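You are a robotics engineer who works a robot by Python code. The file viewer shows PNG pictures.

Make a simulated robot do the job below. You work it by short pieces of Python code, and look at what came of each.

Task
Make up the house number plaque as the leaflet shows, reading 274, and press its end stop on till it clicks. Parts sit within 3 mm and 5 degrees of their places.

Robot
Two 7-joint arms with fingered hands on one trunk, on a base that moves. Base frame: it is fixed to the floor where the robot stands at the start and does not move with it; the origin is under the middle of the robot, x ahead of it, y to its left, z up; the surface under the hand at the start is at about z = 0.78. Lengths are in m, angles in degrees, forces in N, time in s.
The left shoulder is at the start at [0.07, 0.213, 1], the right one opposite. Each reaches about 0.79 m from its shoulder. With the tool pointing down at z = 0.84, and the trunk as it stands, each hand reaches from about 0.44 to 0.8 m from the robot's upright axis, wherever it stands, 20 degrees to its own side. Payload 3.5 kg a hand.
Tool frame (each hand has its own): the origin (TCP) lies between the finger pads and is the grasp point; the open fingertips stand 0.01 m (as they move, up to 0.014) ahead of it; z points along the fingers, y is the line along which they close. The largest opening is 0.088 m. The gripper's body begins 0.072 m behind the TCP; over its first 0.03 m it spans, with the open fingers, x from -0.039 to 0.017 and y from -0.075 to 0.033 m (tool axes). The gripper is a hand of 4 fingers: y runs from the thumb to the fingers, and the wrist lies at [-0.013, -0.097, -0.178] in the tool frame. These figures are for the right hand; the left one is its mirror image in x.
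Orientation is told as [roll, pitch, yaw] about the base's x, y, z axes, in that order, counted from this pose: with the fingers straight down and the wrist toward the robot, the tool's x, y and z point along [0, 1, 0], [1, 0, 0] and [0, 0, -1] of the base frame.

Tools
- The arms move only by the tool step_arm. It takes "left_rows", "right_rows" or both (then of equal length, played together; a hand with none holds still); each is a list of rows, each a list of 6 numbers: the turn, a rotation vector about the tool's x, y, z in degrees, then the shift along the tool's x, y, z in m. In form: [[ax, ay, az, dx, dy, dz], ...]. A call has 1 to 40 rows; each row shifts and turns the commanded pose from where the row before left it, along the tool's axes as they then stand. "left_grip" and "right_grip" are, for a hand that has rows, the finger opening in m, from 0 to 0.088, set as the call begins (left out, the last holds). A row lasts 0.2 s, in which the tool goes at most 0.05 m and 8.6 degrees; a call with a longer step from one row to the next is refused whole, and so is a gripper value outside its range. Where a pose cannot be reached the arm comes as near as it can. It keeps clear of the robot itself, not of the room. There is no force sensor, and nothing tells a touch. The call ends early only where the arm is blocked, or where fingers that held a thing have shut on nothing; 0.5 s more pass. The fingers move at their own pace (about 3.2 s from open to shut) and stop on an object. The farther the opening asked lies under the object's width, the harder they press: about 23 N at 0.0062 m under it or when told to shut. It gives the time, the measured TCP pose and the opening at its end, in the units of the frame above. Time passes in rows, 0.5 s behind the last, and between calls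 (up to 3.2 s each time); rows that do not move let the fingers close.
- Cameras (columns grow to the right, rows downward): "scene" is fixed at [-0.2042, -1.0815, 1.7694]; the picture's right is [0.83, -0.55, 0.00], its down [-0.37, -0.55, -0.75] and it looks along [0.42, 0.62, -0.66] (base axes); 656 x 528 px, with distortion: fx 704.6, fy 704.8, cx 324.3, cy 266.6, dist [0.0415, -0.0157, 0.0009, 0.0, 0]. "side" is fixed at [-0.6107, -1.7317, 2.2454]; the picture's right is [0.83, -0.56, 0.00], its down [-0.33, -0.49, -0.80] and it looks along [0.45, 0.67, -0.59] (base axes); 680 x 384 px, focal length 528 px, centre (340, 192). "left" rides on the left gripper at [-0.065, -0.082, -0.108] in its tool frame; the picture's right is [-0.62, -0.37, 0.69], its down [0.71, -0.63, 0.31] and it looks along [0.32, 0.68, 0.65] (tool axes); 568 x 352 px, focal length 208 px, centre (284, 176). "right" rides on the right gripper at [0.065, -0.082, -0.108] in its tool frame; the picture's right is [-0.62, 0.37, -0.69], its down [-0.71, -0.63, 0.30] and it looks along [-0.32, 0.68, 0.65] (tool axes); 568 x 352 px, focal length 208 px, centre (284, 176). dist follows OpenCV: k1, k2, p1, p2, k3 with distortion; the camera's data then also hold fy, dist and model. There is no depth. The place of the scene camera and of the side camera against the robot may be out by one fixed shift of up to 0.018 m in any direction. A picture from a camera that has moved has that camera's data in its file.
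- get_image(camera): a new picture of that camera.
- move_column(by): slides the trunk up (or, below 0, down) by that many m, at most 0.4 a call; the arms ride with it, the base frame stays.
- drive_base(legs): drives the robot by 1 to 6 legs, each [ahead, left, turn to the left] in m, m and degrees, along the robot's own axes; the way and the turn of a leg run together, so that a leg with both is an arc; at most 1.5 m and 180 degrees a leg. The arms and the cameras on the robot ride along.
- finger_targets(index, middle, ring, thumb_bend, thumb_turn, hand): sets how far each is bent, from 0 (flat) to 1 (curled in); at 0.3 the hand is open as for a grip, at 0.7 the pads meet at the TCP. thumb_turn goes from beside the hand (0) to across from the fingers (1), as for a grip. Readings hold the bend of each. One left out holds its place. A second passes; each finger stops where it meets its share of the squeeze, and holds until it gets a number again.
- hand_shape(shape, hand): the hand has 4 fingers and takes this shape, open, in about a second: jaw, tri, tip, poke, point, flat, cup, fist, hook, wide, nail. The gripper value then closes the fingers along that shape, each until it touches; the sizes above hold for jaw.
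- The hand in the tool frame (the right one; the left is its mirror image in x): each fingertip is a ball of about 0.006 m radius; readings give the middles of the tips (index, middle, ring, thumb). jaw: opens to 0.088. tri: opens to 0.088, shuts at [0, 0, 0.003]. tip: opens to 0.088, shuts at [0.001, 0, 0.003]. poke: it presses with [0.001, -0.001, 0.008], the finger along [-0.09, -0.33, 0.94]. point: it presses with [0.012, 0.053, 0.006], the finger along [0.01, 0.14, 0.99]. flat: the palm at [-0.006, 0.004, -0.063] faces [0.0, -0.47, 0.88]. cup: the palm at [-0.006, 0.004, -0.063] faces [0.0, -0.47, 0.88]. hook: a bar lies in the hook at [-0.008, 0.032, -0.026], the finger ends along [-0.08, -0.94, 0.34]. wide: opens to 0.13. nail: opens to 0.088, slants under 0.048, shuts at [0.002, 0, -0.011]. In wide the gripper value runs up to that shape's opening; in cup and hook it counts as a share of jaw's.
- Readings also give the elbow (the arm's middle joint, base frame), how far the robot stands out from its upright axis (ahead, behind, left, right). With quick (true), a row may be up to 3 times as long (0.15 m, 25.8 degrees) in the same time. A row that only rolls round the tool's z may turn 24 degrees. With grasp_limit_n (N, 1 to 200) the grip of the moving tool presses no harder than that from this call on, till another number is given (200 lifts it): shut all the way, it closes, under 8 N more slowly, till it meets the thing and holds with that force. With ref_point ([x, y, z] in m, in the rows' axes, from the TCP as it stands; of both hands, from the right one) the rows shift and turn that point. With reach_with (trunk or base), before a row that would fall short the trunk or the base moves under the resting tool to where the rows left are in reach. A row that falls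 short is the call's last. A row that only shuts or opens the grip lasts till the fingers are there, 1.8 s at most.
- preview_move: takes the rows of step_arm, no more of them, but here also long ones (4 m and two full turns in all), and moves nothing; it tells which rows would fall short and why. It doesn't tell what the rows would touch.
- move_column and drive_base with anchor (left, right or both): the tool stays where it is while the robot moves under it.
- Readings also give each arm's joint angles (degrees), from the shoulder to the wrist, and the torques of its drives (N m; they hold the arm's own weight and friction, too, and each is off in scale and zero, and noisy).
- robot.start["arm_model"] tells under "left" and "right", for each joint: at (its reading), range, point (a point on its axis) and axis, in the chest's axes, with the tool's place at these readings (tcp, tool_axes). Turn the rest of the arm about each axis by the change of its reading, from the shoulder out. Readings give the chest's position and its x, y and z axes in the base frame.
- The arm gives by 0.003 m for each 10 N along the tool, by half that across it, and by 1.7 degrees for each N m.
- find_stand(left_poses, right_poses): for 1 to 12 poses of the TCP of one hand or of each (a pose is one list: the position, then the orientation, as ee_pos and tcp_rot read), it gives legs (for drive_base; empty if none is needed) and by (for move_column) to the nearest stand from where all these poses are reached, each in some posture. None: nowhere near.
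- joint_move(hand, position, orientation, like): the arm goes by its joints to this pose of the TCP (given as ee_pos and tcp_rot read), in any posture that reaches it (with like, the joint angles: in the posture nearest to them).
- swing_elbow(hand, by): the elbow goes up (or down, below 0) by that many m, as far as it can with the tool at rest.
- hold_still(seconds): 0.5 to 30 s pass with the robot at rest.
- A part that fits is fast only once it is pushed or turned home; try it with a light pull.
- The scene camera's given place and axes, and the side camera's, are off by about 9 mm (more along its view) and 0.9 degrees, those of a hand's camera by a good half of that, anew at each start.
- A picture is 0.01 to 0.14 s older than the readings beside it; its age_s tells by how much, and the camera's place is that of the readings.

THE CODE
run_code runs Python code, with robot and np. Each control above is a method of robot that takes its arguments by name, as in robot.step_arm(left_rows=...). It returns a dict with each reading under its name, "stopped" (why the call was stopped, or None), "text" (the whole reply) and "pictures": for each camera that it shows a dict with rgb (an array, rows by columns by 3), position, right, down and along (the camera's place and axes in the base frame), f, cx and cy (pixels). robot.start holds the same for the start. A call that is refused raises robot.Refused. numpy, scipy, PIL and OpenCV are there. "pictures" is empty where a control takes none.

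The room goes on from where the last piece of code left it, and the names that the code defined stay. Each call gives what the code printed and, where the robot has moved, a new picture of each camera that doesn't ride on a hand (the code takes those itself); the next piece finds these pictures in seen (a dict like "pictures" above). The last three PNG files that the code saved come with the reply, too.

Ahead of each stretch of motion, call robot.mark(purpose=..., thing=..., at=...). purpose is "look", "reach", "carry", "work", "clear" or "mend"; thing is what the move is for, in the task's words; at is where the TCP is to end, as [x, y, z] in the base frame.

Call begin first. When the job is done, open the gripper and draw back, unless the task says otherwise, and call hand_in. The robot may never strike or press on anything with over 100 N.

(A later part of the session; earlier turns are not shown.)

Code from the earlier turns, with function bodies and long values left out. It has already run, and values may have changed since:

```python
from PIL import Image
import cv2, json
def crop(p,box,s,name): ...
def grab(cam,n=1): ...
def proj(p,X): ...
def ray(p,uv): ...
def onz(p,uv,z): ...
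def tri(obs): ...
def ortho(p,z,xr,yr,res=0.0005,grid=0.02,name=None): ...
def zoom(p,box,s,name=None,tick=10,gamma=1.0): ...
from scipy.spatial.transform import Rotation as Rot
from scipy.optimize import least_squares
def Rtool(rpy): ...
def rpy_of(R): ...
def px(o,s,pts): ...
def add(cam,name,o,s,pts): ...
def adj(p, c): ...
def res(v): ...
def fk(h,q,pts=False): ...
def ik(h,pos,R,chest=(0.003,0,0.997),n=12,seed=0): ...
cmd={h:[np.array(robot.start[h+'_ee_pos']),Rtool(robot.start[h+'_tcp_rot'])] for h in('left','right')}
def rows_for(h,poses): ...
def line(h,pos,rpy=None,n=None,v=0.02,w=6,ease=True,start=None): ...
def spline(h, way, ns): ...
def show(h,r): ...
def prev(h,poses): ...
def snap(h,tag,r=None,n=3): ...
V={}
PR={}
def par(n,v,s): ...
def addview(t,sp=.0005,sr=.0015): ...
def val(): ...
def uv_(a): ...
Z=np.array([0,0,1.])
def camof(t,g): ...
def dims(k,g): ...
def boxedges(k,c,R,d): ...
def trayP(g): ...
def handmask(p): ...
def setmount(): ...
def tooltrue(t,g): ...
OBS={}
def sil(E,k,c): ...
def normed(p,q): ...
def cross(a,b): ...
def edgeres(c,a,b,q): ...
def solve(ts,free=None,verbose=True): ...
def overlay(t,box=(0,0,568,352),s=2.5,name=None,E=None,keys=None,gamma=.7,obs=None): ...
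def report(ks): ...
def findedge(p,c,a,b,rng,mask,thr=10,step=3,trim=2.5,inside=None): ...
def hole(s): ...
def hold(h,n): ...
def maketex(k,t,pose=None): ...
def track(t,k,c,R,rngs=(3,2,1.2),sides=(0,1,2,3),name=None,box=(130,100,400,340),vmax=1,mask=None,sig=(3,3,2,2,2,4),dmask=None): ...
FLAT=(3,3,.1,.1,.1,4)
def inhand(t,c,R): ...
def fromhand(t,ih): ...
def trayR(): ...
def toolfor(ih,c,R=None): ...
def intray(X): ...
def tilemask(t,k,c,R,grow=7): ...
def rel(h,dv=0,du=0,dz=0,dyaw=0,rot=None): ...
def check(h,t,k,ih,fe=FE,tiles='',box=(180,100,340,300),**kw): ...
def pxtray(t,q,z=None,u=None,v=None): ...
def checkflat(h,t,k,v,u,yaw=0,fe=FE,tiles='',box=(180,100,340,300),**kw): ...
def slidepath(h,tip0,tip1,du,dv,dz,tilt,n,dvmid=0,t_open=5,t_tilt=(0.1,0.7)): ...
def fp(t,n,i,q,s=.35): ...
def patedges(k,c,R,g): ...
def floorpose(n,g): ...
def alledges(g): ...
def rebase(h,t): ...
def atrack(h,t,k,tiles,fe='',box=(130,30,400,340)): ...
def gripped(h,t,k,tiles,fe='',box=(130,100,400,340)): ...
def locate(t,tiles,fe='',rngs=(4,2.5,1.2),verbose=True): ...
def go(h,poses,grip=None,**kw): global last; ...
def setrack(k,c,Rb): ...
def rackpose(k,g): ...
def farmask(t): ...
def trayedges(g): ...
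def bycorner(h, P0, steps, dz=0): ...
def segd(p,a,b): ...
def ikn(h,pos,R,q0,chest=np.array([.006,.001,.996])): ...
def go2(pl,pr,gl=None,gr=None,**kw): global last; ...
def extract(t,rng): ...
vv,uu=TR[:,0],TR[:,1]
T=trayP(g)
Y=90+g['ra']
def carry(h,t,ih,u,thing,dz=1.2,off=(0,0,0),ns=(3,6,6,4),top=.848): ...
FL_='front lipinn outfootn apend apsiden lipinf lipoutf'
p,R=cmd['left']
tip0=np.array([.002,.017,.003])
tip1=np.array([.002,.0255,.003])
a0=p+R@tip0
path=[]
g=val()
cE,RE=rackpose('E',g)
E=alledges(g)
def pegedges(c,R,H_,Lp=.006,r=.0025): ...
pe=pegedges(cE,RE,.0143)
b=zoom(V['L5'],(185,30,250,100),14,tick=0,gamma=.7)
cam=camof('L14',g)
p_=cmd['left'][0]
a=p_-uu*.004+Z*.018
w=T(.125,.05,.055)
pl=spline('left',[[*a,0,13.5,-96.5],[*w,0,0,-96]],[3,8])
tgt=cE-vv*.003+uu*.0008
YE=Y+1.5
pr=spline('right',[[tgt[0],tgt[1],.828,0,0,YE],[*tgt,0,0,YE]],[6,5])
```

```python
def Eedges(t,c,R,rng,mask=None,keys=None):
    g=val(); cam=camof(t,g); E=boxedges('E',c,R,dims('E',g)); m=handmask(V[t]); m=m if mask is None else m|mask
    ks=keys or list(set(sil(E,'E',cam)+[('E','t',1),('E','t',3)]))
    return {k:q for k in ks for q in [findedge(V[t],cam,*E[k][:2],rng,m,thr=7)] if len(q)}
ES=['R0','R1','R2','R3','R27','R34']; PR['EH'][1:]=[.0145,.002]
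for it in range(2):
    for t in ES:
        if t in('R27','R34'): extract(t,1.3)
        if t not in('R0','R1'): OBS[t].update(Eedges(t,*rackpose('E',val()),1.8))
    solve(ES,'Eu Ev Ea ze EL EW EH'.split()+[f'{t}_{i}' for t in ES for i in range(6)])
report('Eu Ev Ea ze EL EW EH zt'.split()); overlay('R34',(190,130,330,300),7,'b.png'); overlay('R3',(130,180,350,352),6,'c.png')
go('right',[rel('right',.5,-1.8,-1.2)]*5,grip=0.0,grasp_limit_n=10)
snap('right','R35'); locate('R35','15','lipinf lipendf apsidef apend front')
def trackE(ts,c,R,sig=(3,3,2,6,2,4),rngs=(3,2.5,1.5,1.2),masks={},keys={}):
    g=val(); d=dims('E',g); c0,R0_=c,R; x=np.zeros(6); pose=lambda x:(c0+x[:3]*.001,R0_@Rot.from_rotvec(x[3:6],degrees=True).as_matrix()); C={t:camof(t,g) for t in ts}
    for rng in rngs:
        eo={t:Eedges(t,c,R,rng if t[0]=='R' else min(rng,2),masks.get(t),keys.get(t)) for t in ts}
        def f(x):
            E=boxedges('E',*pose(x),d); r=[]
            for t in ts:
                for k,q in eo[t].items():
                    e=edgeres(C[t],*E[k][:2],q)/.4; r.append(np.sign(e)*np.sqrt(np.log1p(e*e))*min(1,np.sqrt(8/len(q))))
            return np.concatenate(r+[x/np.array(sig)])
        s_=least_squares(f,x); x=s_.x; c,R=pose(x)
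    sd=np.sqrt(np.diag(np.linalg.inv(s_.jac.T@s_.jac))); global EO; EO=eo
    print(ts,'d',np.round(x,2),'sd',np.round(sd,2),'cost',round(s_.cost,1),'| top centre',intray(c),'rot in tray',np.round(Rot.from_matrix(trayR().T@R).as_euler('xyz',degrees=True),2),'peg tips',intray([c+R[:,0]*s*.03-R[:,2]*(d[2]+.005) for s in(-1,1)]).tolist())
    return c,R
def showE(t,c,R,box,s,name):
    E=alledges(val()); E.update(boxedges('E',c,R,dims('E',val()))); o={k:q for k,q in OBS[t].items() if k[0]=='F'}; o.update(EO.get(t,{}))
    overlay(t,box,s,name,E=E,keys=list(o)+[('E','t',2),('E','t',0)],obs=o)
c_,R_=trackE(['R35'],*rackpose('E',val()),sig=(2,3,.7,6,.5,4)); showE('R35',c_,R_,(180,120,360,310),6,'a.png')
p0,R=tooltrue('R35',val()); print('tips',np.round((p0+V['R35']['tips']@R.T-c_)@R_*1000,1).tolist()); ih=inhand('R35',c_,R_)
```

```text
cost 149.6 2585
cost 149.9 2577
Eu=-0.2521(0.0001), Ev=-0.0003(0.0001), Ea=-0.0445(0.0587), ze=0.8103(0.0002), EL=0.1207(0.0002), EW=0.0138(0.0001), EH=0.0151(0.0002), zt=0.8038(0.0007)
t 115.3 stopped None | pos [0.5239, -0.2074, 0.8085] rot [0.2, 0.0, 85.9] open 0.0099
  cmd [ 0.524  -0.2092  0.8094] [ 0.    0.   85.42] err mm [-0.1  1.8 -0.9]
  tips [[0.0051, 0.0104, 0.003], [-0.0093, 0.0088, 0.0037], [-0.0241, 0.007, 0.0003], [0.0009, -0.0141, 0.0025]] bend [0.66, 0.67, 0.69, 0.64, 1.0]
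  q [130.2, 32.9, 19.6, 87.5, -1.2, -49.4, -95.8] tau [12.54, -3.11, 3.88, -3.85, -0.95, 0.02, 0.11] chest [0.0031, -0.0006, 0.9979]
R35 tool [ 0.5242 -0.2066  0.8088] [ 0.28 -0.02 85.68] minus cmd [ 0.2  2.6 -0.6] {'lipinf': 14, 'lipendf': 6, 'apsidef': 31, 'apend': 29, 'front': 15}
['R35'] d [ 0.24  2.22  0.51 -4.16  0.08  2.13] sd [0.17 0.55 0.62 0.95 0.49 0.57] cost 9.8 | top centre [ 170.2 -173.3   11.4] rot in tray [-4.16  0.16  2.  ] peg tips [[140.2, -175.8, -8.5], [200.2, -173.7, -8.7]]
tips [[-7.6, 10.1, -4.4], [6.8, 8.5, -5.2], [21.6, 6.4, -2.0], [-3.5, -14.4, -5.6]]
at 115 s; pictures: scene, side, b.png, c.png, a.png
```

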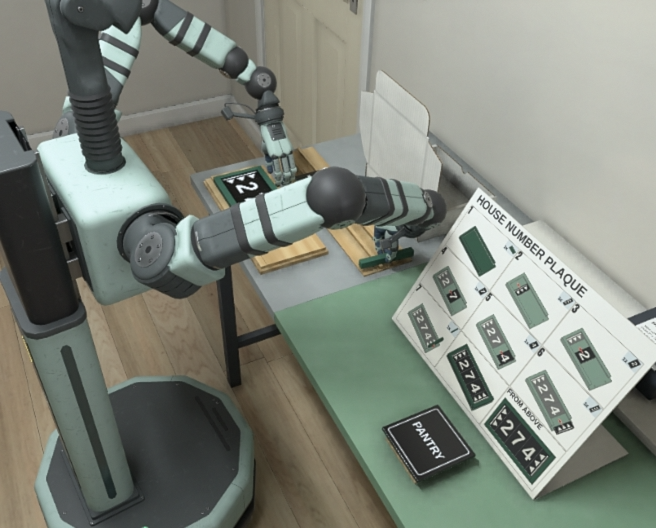

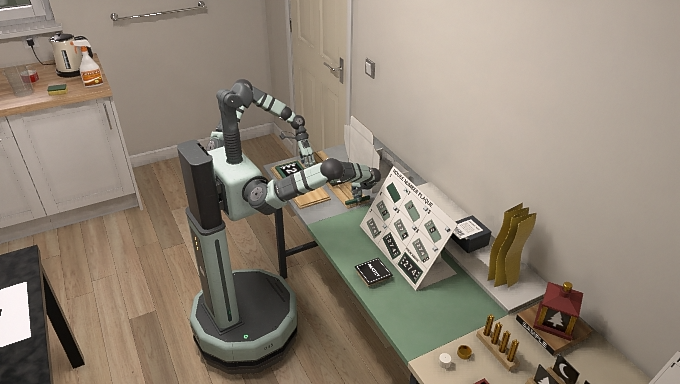

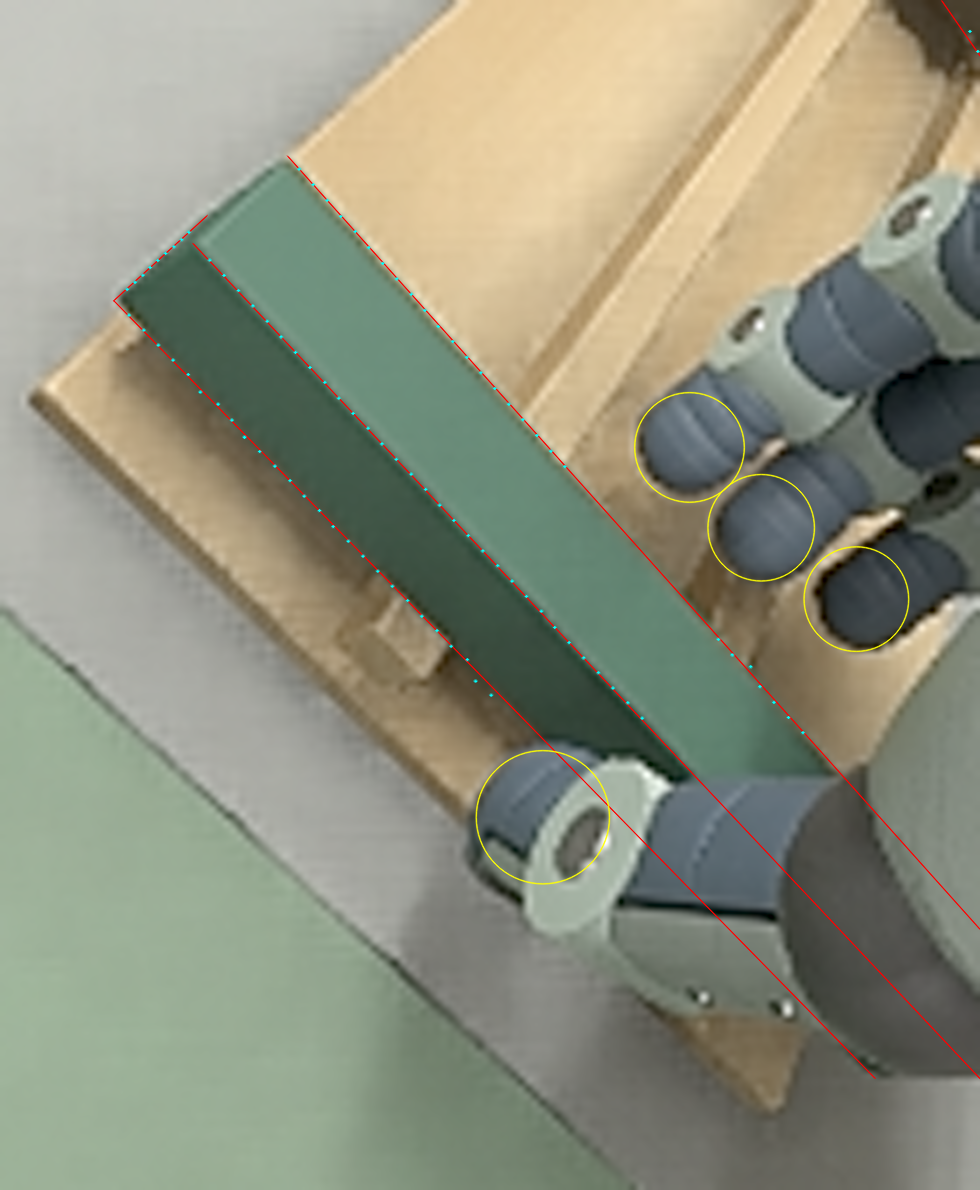

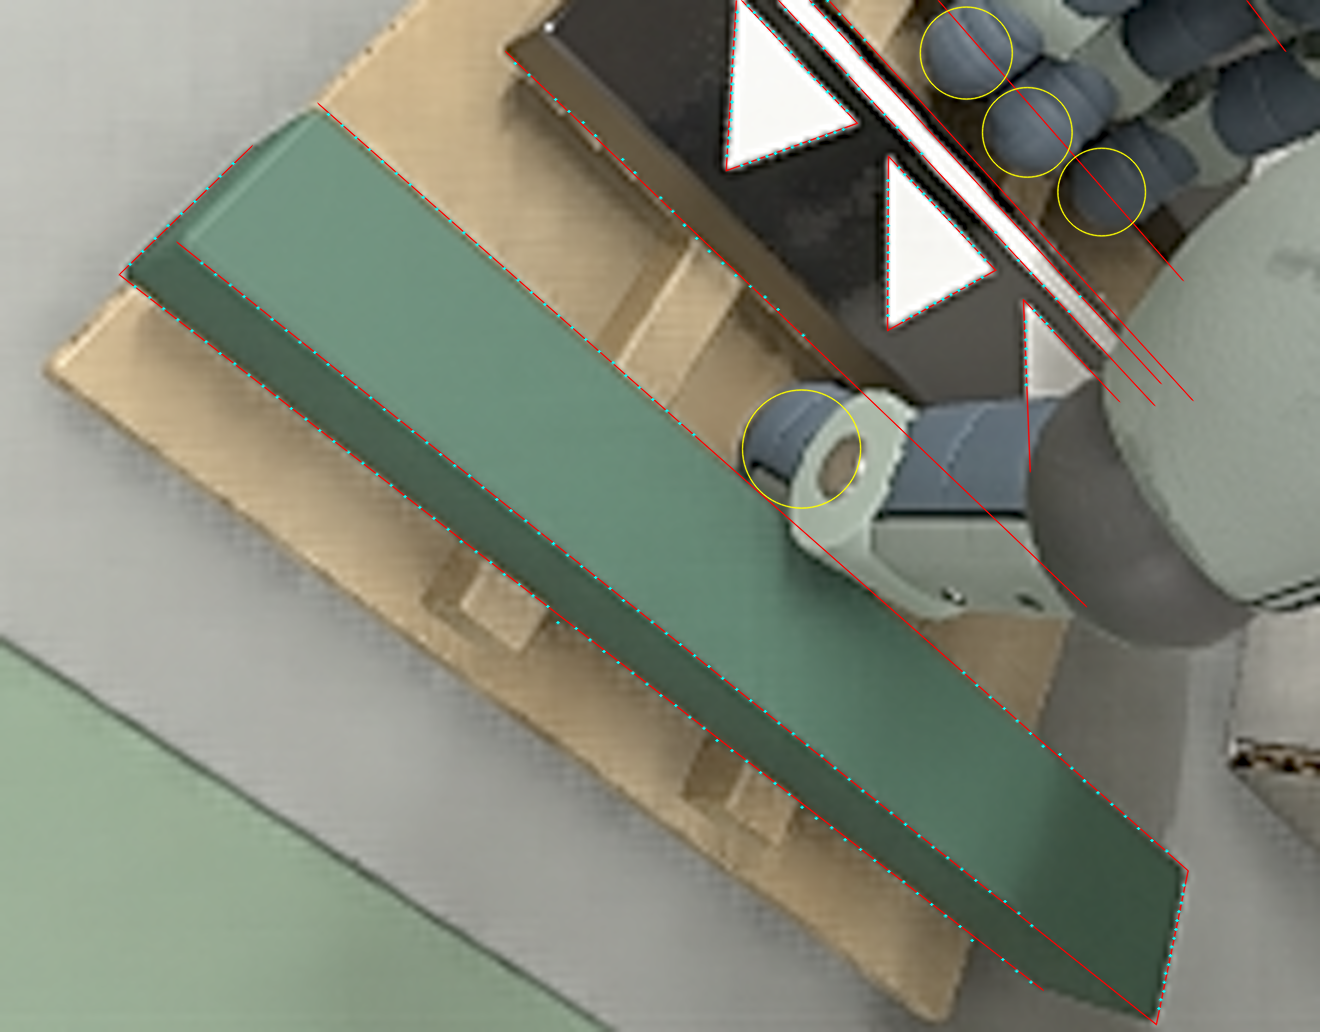

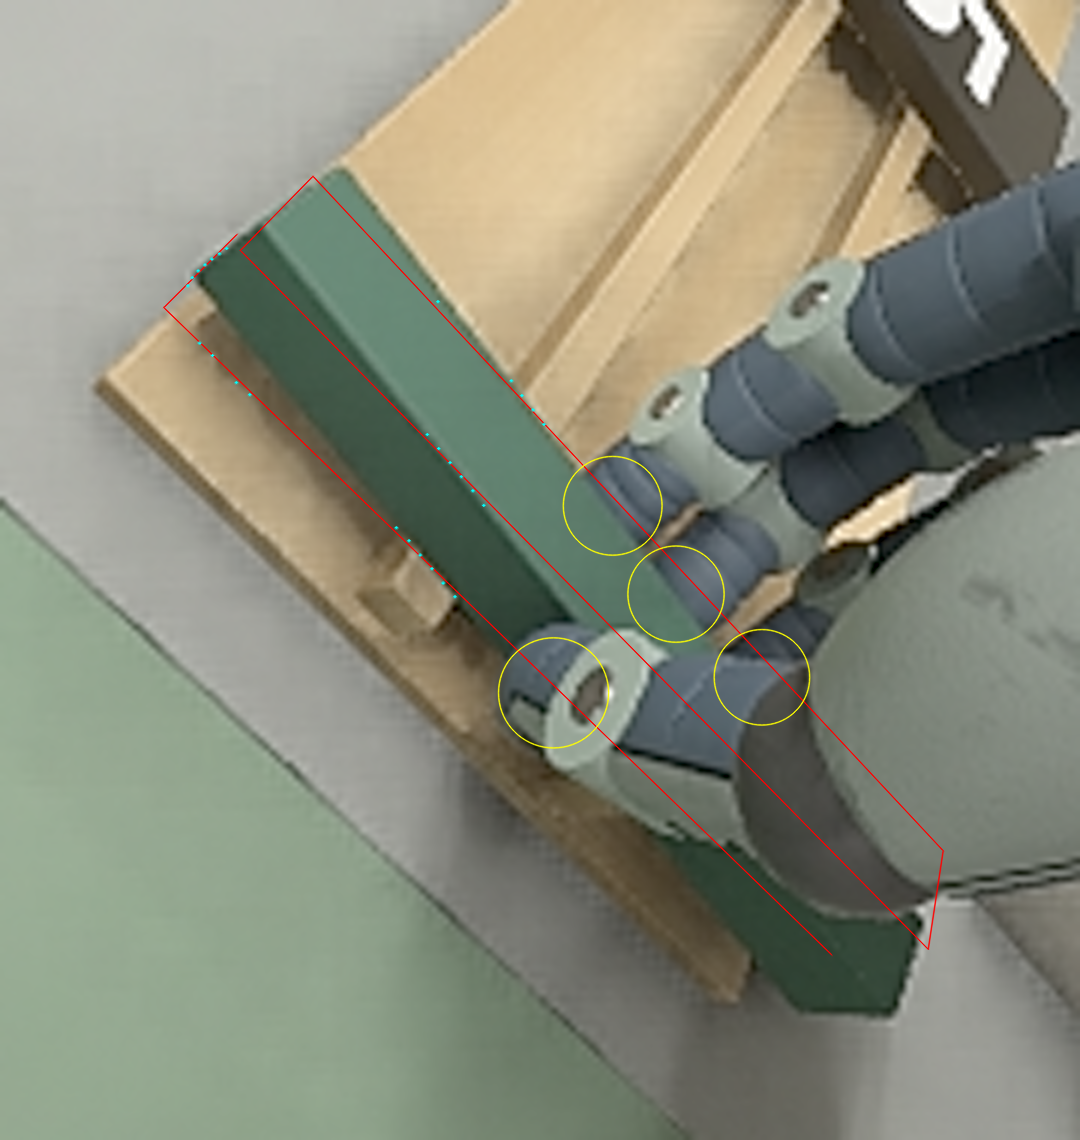

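```python
_hm=handmask
def handmask(p):
    m=_hm(p)
    if p['hand']=='right' and p['tips'][3][1]>-.017:
        cv2.fillPoly(m,[np.array([[280,264],[300,268],[312,276],[336,276],[345,274],[345,310],[280,310]])],0)
    return m
def initE(t,pts,c,R):
    cam=camof(t,val()); d=dims('E',val()); pose=lambda x:(c+x[:3]*.001,R@Rot.from_rotvec(x[3:6],degrees=True).as_matrix())
    s=least_squares(lambda x:np.concatenate([proj(cam,boxedges('E',*pose(x),d)[('E',a,i)][0])-q for a,i,q in pts]+[x/20]),np.zeros(6)); print(np.round(s.x,2),np.round(s.fun,1)); return pose(s.x)
q=px((180,120),6,[(345,164),(262,228),(194,275),(800,1011),(893,1019),(924,913)])
c0_,R0_=initE('R35',list(zip('ttbbtt',(3,2,2,1,1,0),q)),*rackpose('E',val()))
c_,R_=trackE(['R35'],c0_,R0_,sig=(2,2,2,4,2,3),rngs=(2,1.5,1.2)); showE('R35',c_,R_,(180,120,360,310),6,'a.png')
p0,R=tooltrue('R35',val()); print('tips',np.round((p0+V['R35']['tips']@R.T-c_)@R_*1000,1).tolist()); ih=inhand('R35',c_,R_); print(intray(rackpose('E',val())[0]))
```

```text
[ 0.56  0.24 -0.97  0.11  0.33 -4.66] [ 0.1  0.1  0.  -0.3 -0.2  0.3 -0.2 -0.3  0.2 -0.5  0.1  0.8  0.   0.
 -0.   0.   0.  -0.2]
['R35'] d [-0.55 -0.33  0.25 -0.32 -0.42 -0.44] sd [0.11 0.35 0.43 0.57 0.42 0.37] cost 0.9 | top centre [ 170.2 -175.7   10.1] rot in tray [-0.23 -0.08 -5.22] peg tips [[140.4, -173.0, -9.9], [200.1, -178.5, -9.9]]
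tips [[-9.0, 11.1, -3.8], [5.5, 11.2, -4.6], [20.4, 11.2, -1.2], [-1.9, -12.7, -3.4]]
[ 170.2 -175.6   10.9]
at 115 s; pictures: a.png
```

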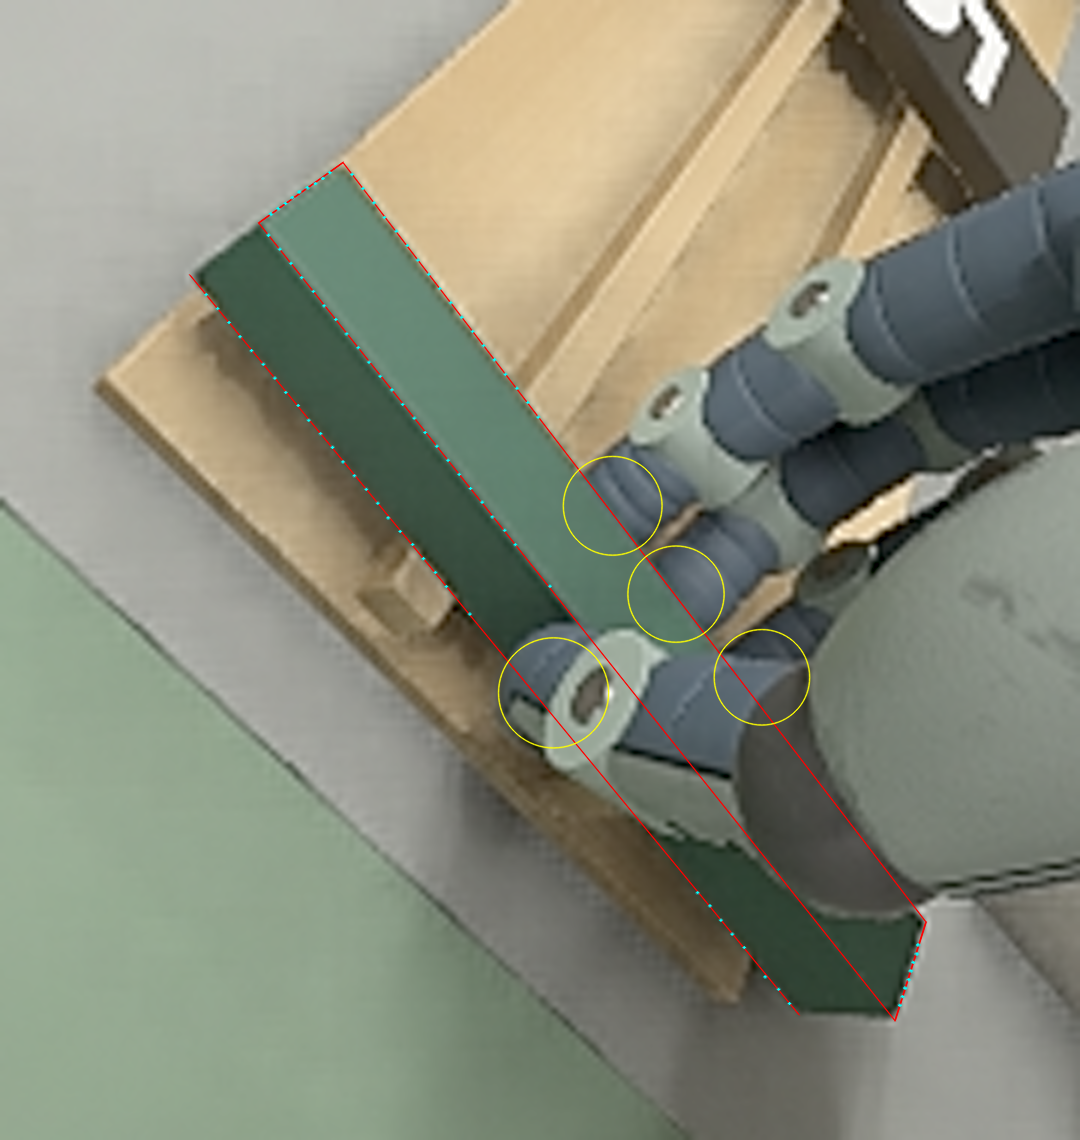

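```python
rebase('right','R35'); pt,Rt=toolfor(ih,T(.0075,0,.032)); e=rpy_of(Rt); p_=cmd['right'][0]; e0=rpy_of(cmd['right'][1]); mid=(p_+pt)/2; print(pt,e)
path=spline('right',[[p_[0],p_[1],p_[2]+.02,*e0],[mid[0],mid[1],.853,*((e+e0)/2)],[pt[0]+.006,pt[1]-.007,pt[2]+.012,*e],[*pt,*e]],[4,7,7,4])
prev('right',path); robot.mark(purpose='carry',thing='end stop',at=(pt-Z*.014).tolist()); go('right',path)
def lookE(tr,tl,ih,rngs=(3,2.5,1.5,1.2)):
    snap('right',tr); snap('left',tl); c,R=fromhand(tr,ih); V[tr]['extramask']=tilemask(tr,'E',c,R,9)
    locate(tr,'','front lipinn outfootn apend endin endout apsiden apfar'); c,R=fromhand(tr,ih)
    c,R=trackE([tr],c,R,sig=(2,3,2,4,2,3),rngs=rngs); showE(tr,c,R,(170,120,360,320),6,'a.png')
    cam=camof(tl,val()); m=np.zeros((352,568),np.uint8); p0,Rt=tooltrue(tr,val())
    hull=proj(cam,np.array([p0+Rt@np.array([x,y,z]) for x in(-.036,.016) for y,z in((.02,.011),(-.02,.011),(.045,-.03),(.045,-.08),(-.04,-.08))])); cv2.fillConvexPoly(m,cv2.convexHull(hull.astype(np.int32)),1)
    V[tl]['extramask']=m|tilemask(tl,'E',c,R,7); locate(tl,'1','front lipinn lipoutn apend apsiden lipinf lipoutf')
    c2,R2=trackE([tr,tl],c,R,sig=(2,3,2,4,2,3),masks={tl:m},rngs=(2,1.5,1.2)); showE(tl,c2,R2,(250,45,380,175),9,'b.png'); return c,R,c2,R2
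c_,R_,c2,R2=lookE('R36','L19',ih)
```

```text
[ 0.37393448 -0.0068275   0.83063817] [ 0.32631961 -0.26639109 90.89332649]
max step 0.5 0.024 22
every row is in reach
right fingertips at the last pose, as now bent (base frame): [[0.368, 0.002, 0.828], [0.382, 0.001, 0.828], [0.397, 0.0, 0.831], [0.373, -0.021, 0.828]]
t 120.2 stopped None | pos [0.3742, -0.0068, 0.8292] rot [-0.1, -0.2, 90.7] open 0.0092
  cmd [ 0.3739 -0.0068  0.8306] [ 0.33 -0.27 90.89] err mm [ 0.3  0.  -1.4]
  tips [[0.0051, 0.0092, 0.0031], [-0.01, 0.0095, 0.0026], [-0.0228, 0.007, 0.0001], [0.0009, -0.0141, 0.0025]] bend [0.67, 0.68, 0.69, 0.64, 1.0]
  q [139.4, 20.7, 37.6, 122.7, 2.2, -18.8, -75.1] tau [11.0, 0.44, 3.81, -2.93, -1.08, 0.12, 0.17] chest [0.0028, 0.0018, 0.9988]
R36 tool [ 0.3746 -0.0079  0.8307] [ 0.06 -0.16 90.65] minus cmd [ 0.7 -1.1  0.1] {'front': 35, 'lipinn': 31, 'outfootn': 29, 'apend': 33, 'endin': 18, 'endout': 21, 'apsiden': 117, 'apfar': 17}
['R36'] d [-1.01 -0.47  0.97 -1.16 -0.23  0.42] sd [0.09 0.37 0.46 0.59 0.45 0.39] cost 2.2 | top centre [-0.1  5.9 33. ] rot in tray [-1.24 -0.5   0.17] peg tips [[-30.0, 5.4, 12.7], [30.0, 5.6, 13.3]]
L19 tool [0.4388 0.1043 0.8537] [ -0.13   0.26 -95.8 ] minus cmd [ 0.3  1.1 -0.8] {'front': 13, 'lipinn': 75, 'lipoutn': 80, 'apend': 10, 'apsiden': 76, 'lipinf': 73, 'lipoutf': 51}
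['R36', 'L19'] d [ 0.09  0.31 -0.2  -0.14  0.02  0.25] sd [0.09 0.11 0.08 0.54 0.1  0.15] cost 9.4 | top centre [-0.1  6.2 32.8] rot in tray [-1.38 -0.48  0.42] peg tips [[-29.9, 5.5, 12.5], [30.1, 6.0, 13.0]]
at 120 s; pictures: scene, side, a.png, b.png
```

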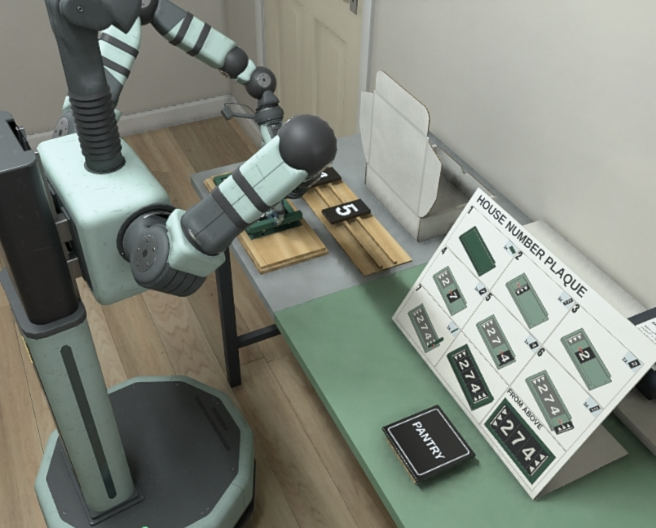

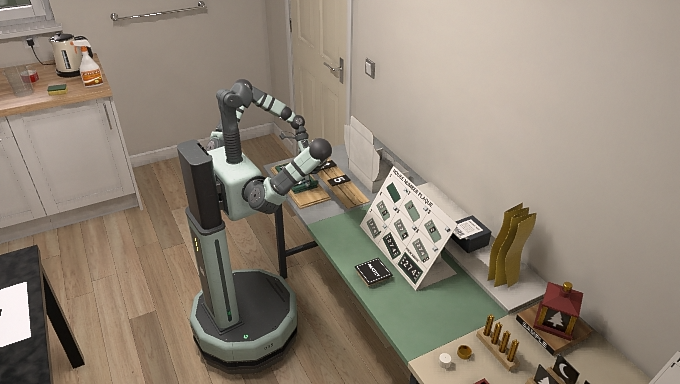

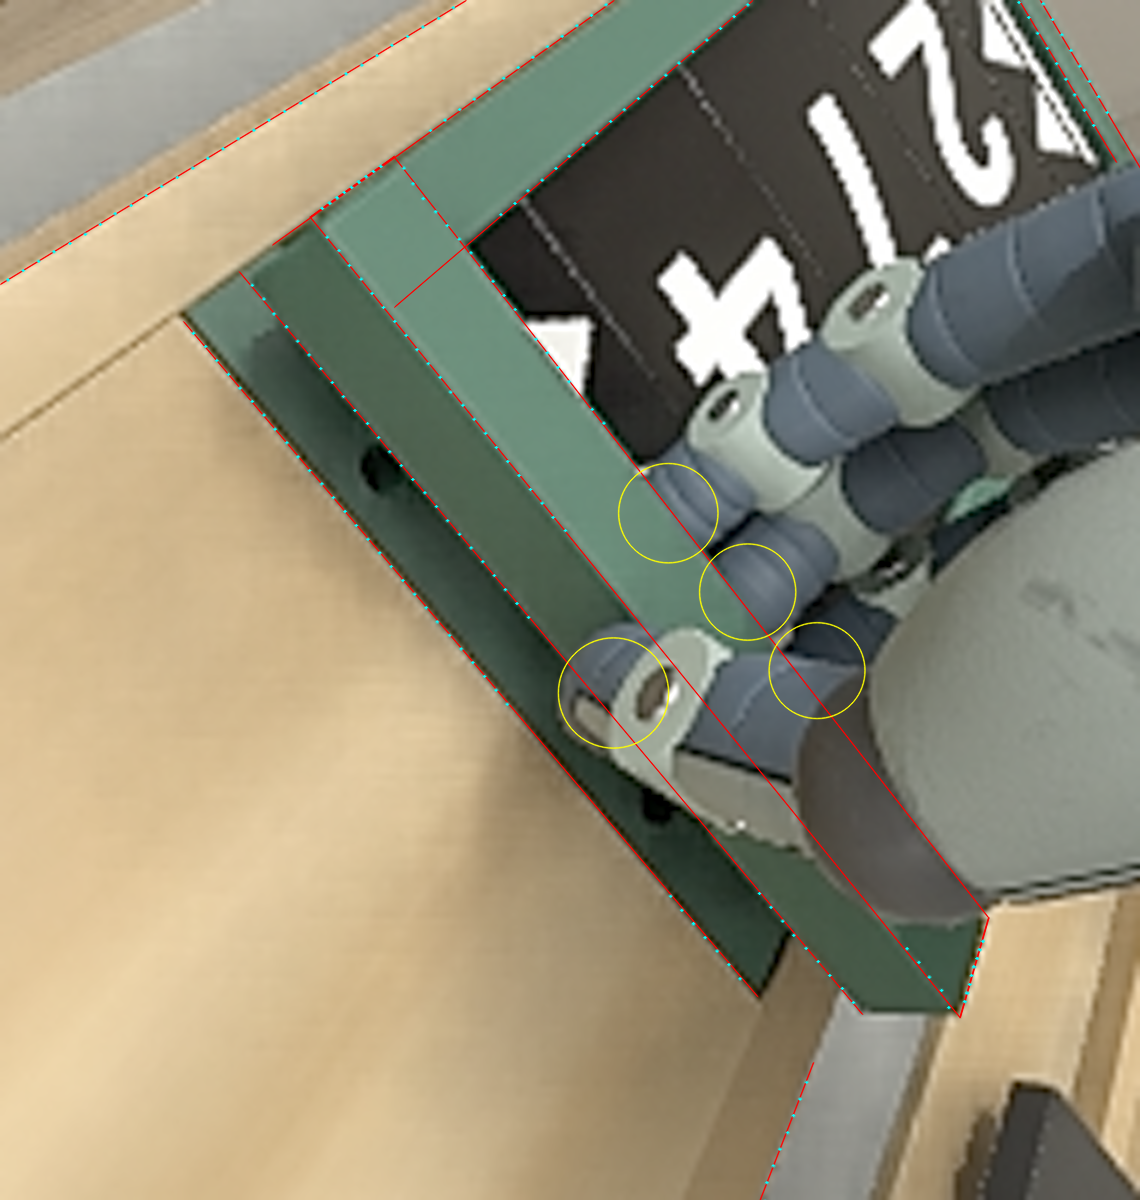

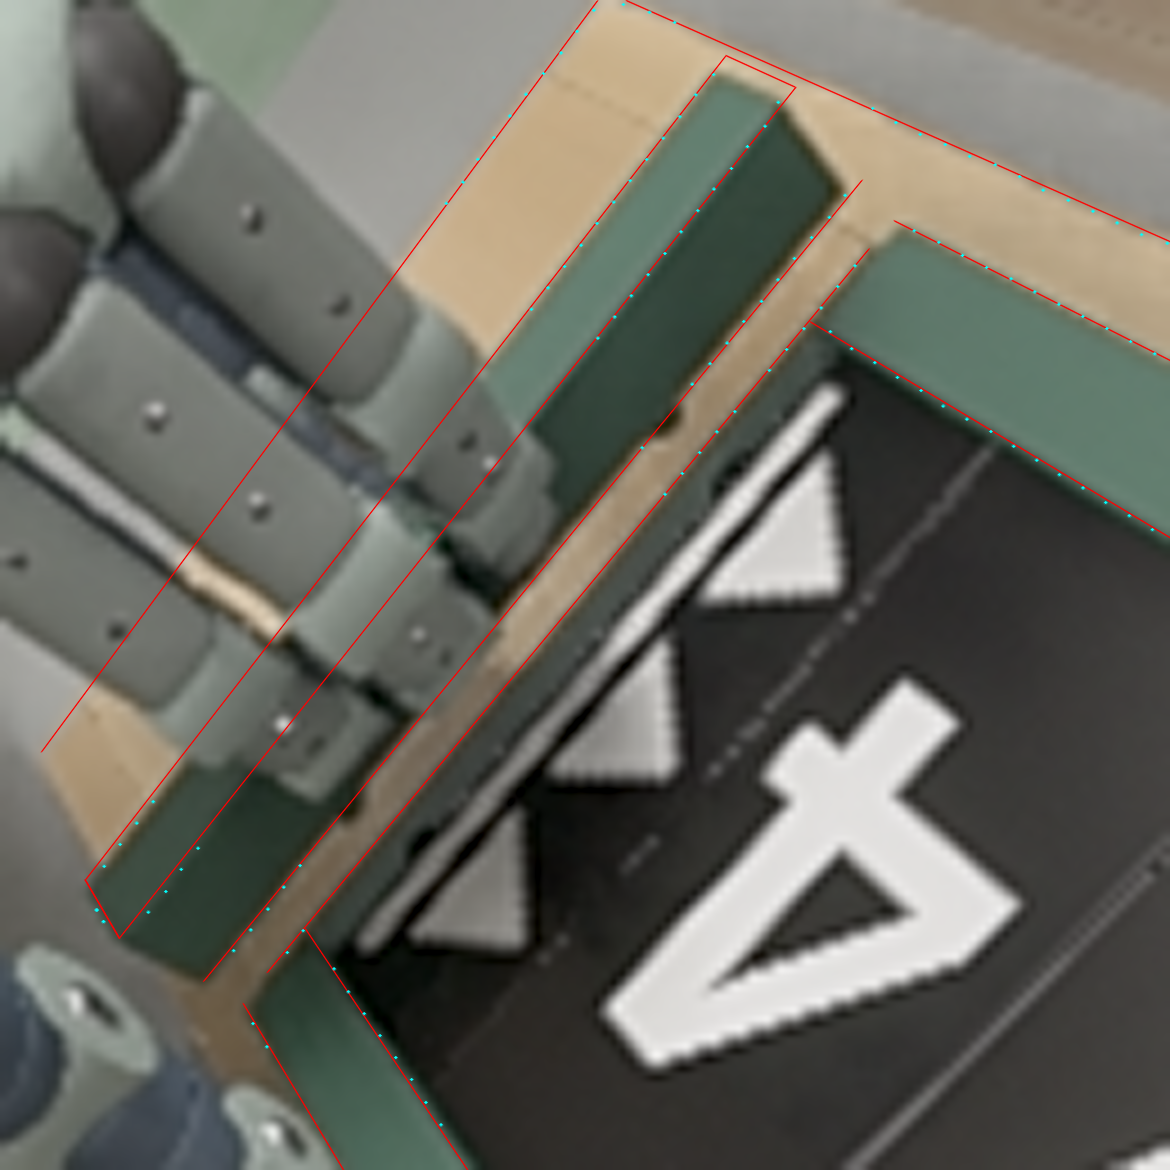

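```python
def circ(im,t,box,s,C,r,col,R=None):
    cam=camof(t,val()); R=trayR() if R is None else R; a=np.linspace(0,2*np.pi,40); q=proj(cam,C+r*(np.cos(a)[:,None]*R[:,0]+np.sin(a)[:,None]*R[:,1]))
    cv2.polylines(im,[np.round((q-box[:2]+.5)*s*16).astype(np.int32)],True,col,1,cv2.LINE_AA,4)
def pegview(t,c,R,box,s,name):
    E=boxedges('E',c,R,dims('E',val())); im=overlay(t,box,s,None,E=E,keys=[k for k in E if k[1]=='t']+[('E','b',1 if t[0]=='R' else 3)],obs={},gamma=.55)
    for sg in(-1,1):
        circ(im,t,box,s,T(.0079,sg*.0299),.0032,(0,255,255)); circ(im,t,box,s,c+R[:,0]*sg*.0299-R[:,2]*.0201,.0025,(255,0,255),R)
    Image.fromarray(im).save(name)
def lmask(tl,tr):
    cam=camof(tl,val()); m=np.zeros((352,568),np.uint8); p0,Rt=tooltrue(tr,val())
    hull=proj(cam,np.array([p0+Rt@np.array([x,y,z]) for x in(-.036,.016) for y,z in((.02,.011),(-.02,.011),(.045,-.03),(.045,-.08),(-.04,-.08))])); cv2.fillConvexPoly(m,cv2.convexHull(hull.astype(np.int32)),1); return m
RK=[('E','t',0),('E','t',1),('E','t',3),('E','b',1)]
PR['EL'][0]=.1196
c0_,R0_=fromhand('R36',ih)
c2,R2=trackE(['R36','L19'],c0_,R0_,sig=(2,3,2,4,2,3),masks={'L19':lmask('L19','R36')},keys={'R36':RK},rngs=(2.5,2,1.5,1.2)); print({t:{k[1:]:len(q) for k,q in o.items()} for t,o in EO.items()})
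pegview('L19',c2,R2,(255,48,355,160),11,'b.png'); pegview('R36',c2,R2,(190,135,345,300),8,'a.png')
for q in px((250,45),9,[(665,420),(347,806)]): print('peg',pxtray('L19',q,z=13))
for q in px((250,45),9,[(728,482),(424,846)]): print('hole',pxtray('L19',q,z=0))
```

```text
['R36', 'L19'] d [ 0.42 -0.23  0.53 -1.32  0.11  0.75] sd [0.19 0.1  0.08 0.51 0.11 0.13] cost 4.9 | top centre [ 1.2  6.3 32.6] rot in tray [-1.4  -0.16  0.5 ] peg tips [[-28.7, 5.6, 12.5], [31.3, 6.1, 12.6]]
{'R36': {('t', 0): 8, ('t', 1): 26, ('t', 3): 16, ('b', 1): 33}, 'L19': {('t', 3): 17, ('t', 2): 3, ('t', 1): 14, ('b', 3): 17, ('t', 0): 2}}
peg [-28.9   7.   13. ]
peg [31.7  6.7 13. ]
hole [-28.9   8.1   0. ]
hole [30.2  8.6  0. ]
at 120 s; pictures: b.png, a.png
```

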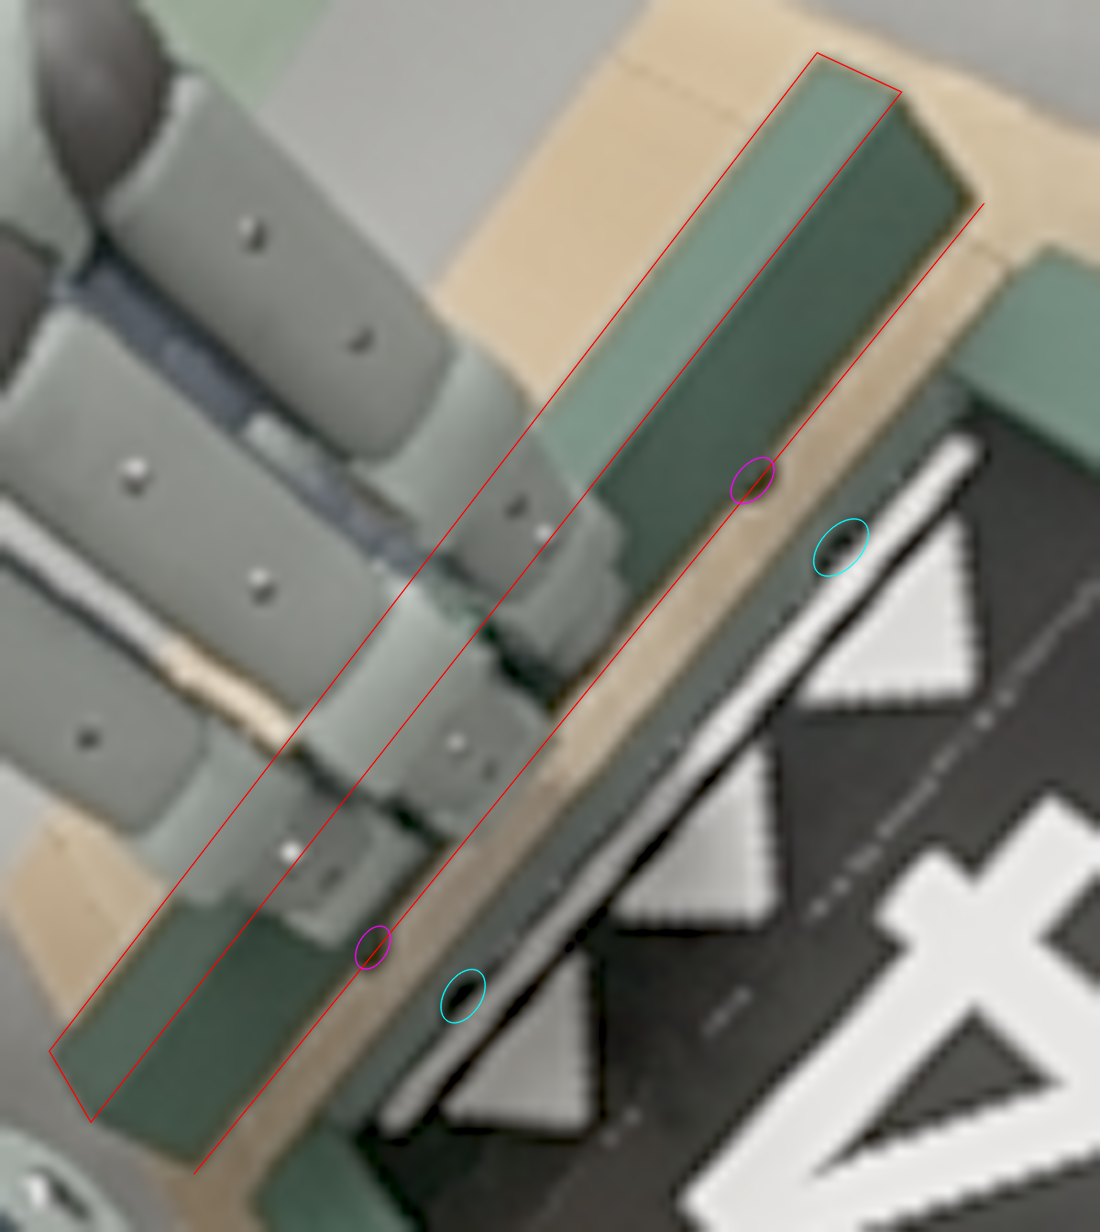

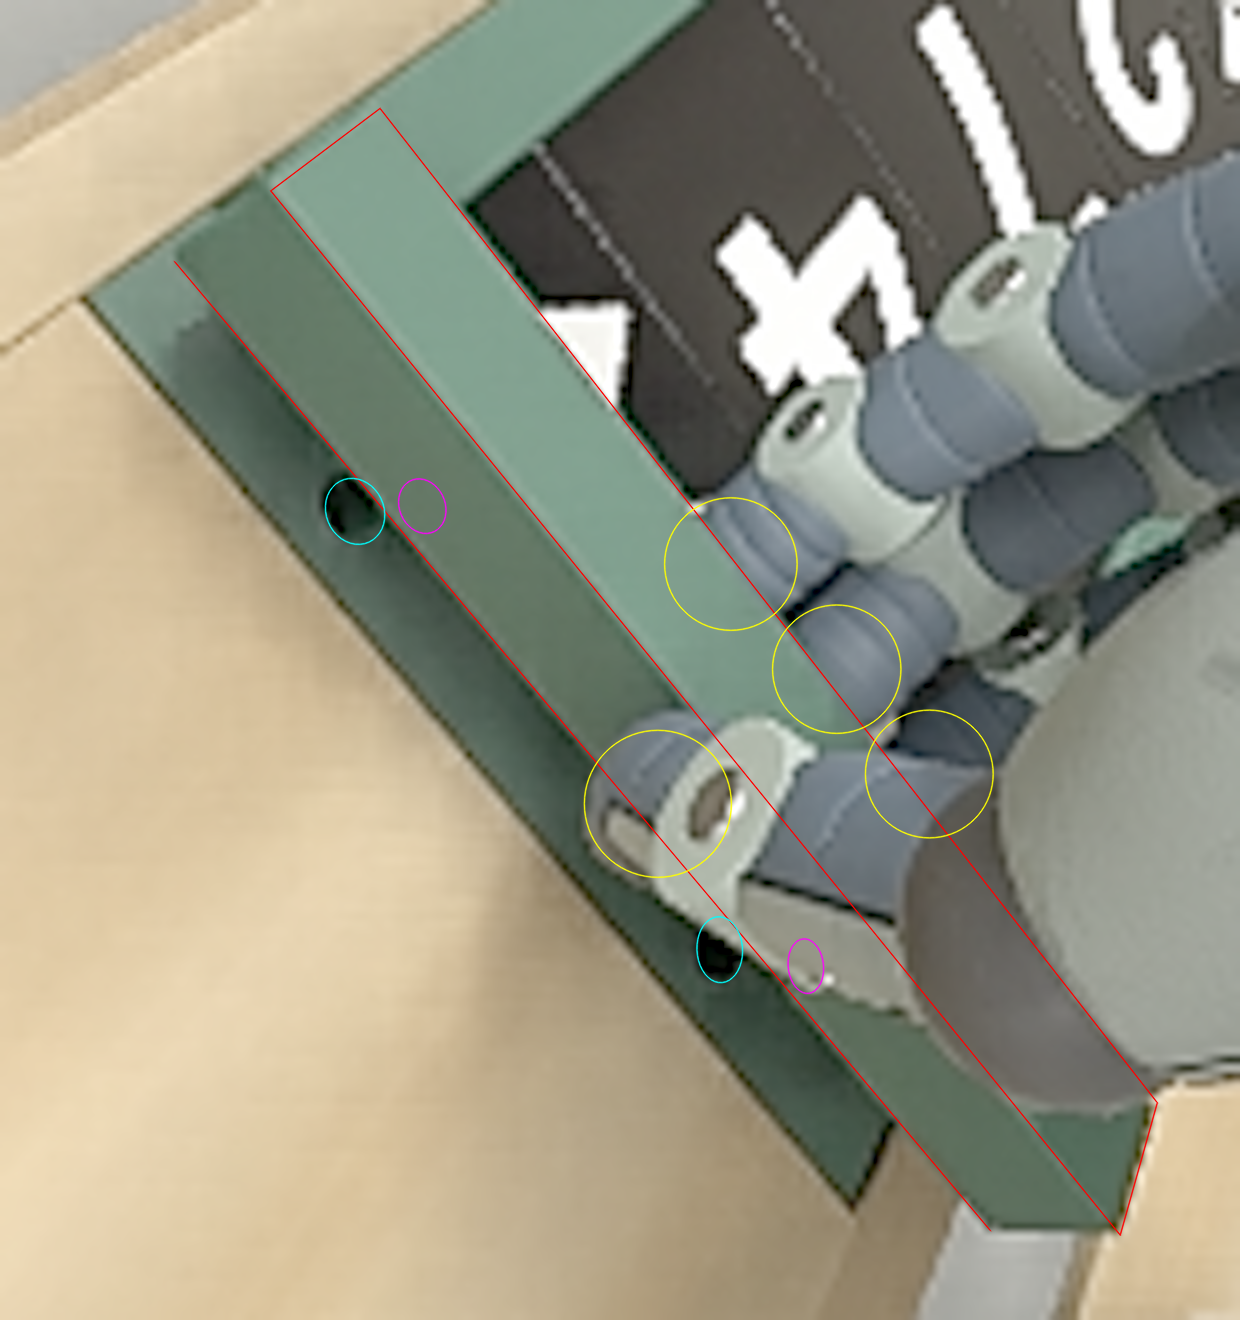

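```python
def movepegs(c,R,v,u,z,n,level=1.0):
    P0=c-R[:,2]*.0201; P1=T(u*.001,v*.001,z*.001); rv=Rot.from_matrix(trayR()@R.T).as_rotvec()*level; p,Rt=cmd['right']; out=[]
    for i in range(1,n+1):
        k=min(1,1.6*i/n); Q=Rot.from_rotvec(rv*k).as_matrix(); d=P1-P0; d=np.array([d[0]*k,d[1]*k,d[2]*i/n]); out.append((P0+d+Q@(p-P0),Q@Rt))
    return out
ih=inhand('R36',c2,R2); go('right',movepegs(c2,R2,-.2,7.7,1.8,5))
def lookE(tr,tl,ih=None,pose=None,rngs=(2.5,2,1.5,1.2)):
    snap('right',tr); snap('left',tl); c,R=pose or fromhand(tr,ih); V[tr]['extramask']=tilemask(tr,'E',c,R,9)
    locate(tr,'','front lipinn outfootn apend endin endout apsiden apfar'); c,R=pose or fromhand(tr,ih); m=lmask(tl,tr)
    V[tl]['extramask']=m|tilemask(tl,'E',c,R,7); locate(tl,'1','front lipinn lipoutn apend apsiden lipinf lipoutf')
    p0,Rt=tooltrue(tr,val()); print('tips',intray(p0+V[tr]['tips']@Rt.T).tolist())
    trackE([tr],c,R,sig=(2,3,2,4,2,3),keys={tr:RK},rngs=rngs)
    c,R=trackE([tr,tl],c,R,sig=(2,3,2,4,2,3),masks={tl:m},keys={tr:RK,tl:[('E','t',i) for i in range(4)]},rngs=rngs); print({t:{k[1:]:len(q) for k,q in o.items()} for t,o in EO.items()})
    pegview(tl,c,R,(255,48,365,170),10,'b.png'); pegview(tr,c,R,(190,135,345,300),8,'a.png'); return c,R
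c2,R2=lookE('R37','L20',ih)
```

```text
t 121.5 stopped None | pos [0.3732, -0.0048, 0.8193] rot [0.1, -1.8, 90.2] open 0.0078
  cmd [ 0.3727 -0.0052  0.82  ] [ 0.33 -1.67 90.39] err mm [ 0.5  0.4 -0.7]
  tips [[0.0051, 0.0092, 0.0031], [-0.0092, 0.0087, 0.0037], [-0.0228, 0.007, 0.0001], [0.0, -0.0127, 0.003]] bend [0.67, 0.67, 0.69, 0.64, 1.0]
  q [137.5, 21.2, 37.0, 123.4, 1.0, -16.4, -76.2] tau [10.16, -0.23, 3.93, -3.28, -1.22, 0.19, 0.09] chest [0.0029, 0.0018, 0.9988]
R37 tool [ 0.3728 -0.0057  0.821 ] [ 0.22 -1.69 90.28] minus cmd [ 0.1 -0.5  1. ] {'front': 36, 'lipinn': 31, 'outfootn': 30, 'apend': 25, 'apsiden': 120, 'apfar': 16}
L20 tool [0.4384 0.1043 0.8531] [ -0.14   0.3  -95.81] minus cmd [-0.   1.1 -1.4] {'lipinn': 75, 'lipoutn': 77, 'apend': 9, 'apsiden': 81, 'lipinf': 72, 'lipoutf': 47}
tips [[-10.0, 18.5, 18.8], [4.3, 19.6, 18.1], [18.0, 19.3, 21.6], [-2.5, -2.7, 18.2]]
['R37'] d [-0.09 -0.7   0.07  1.24 -0.21  0.27] sd [1.62 0.5  0.79 0.6  0.88 0.65] cost 3.2 | top centre [-0.8  7.5 23. ] rot in tray [ 1.35 -0.05  0.4 ] peg tips [[-30.8, 7.8, 2.9], [29.2, 8.2, 2.9]]
['R37', 'L20'] d [ 0.09 -0.3  -0.38  1.03 -0.46  0.14] sd [0.23 0.11 0.1  0.52 0.13 0.14] cost 5.4 | top centre [-0.7  7.9 22.5] rot in tray [ 1.14 -0.3   0.26] peg tips [[-30.6, 8.2, 2.3], [29.4, 8.5, 2.6]]
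{'R37': {('t', 0): 8, ('t', 1): 26, ('t', 3): 18, ('b', 1): 31}, 'L20': {('t', 0): 2, ('t', 1): 14, ('t', 2): 3, ('t', 3): 17}}
at 121 s; pictures: scene, side, b.png, a.png
```

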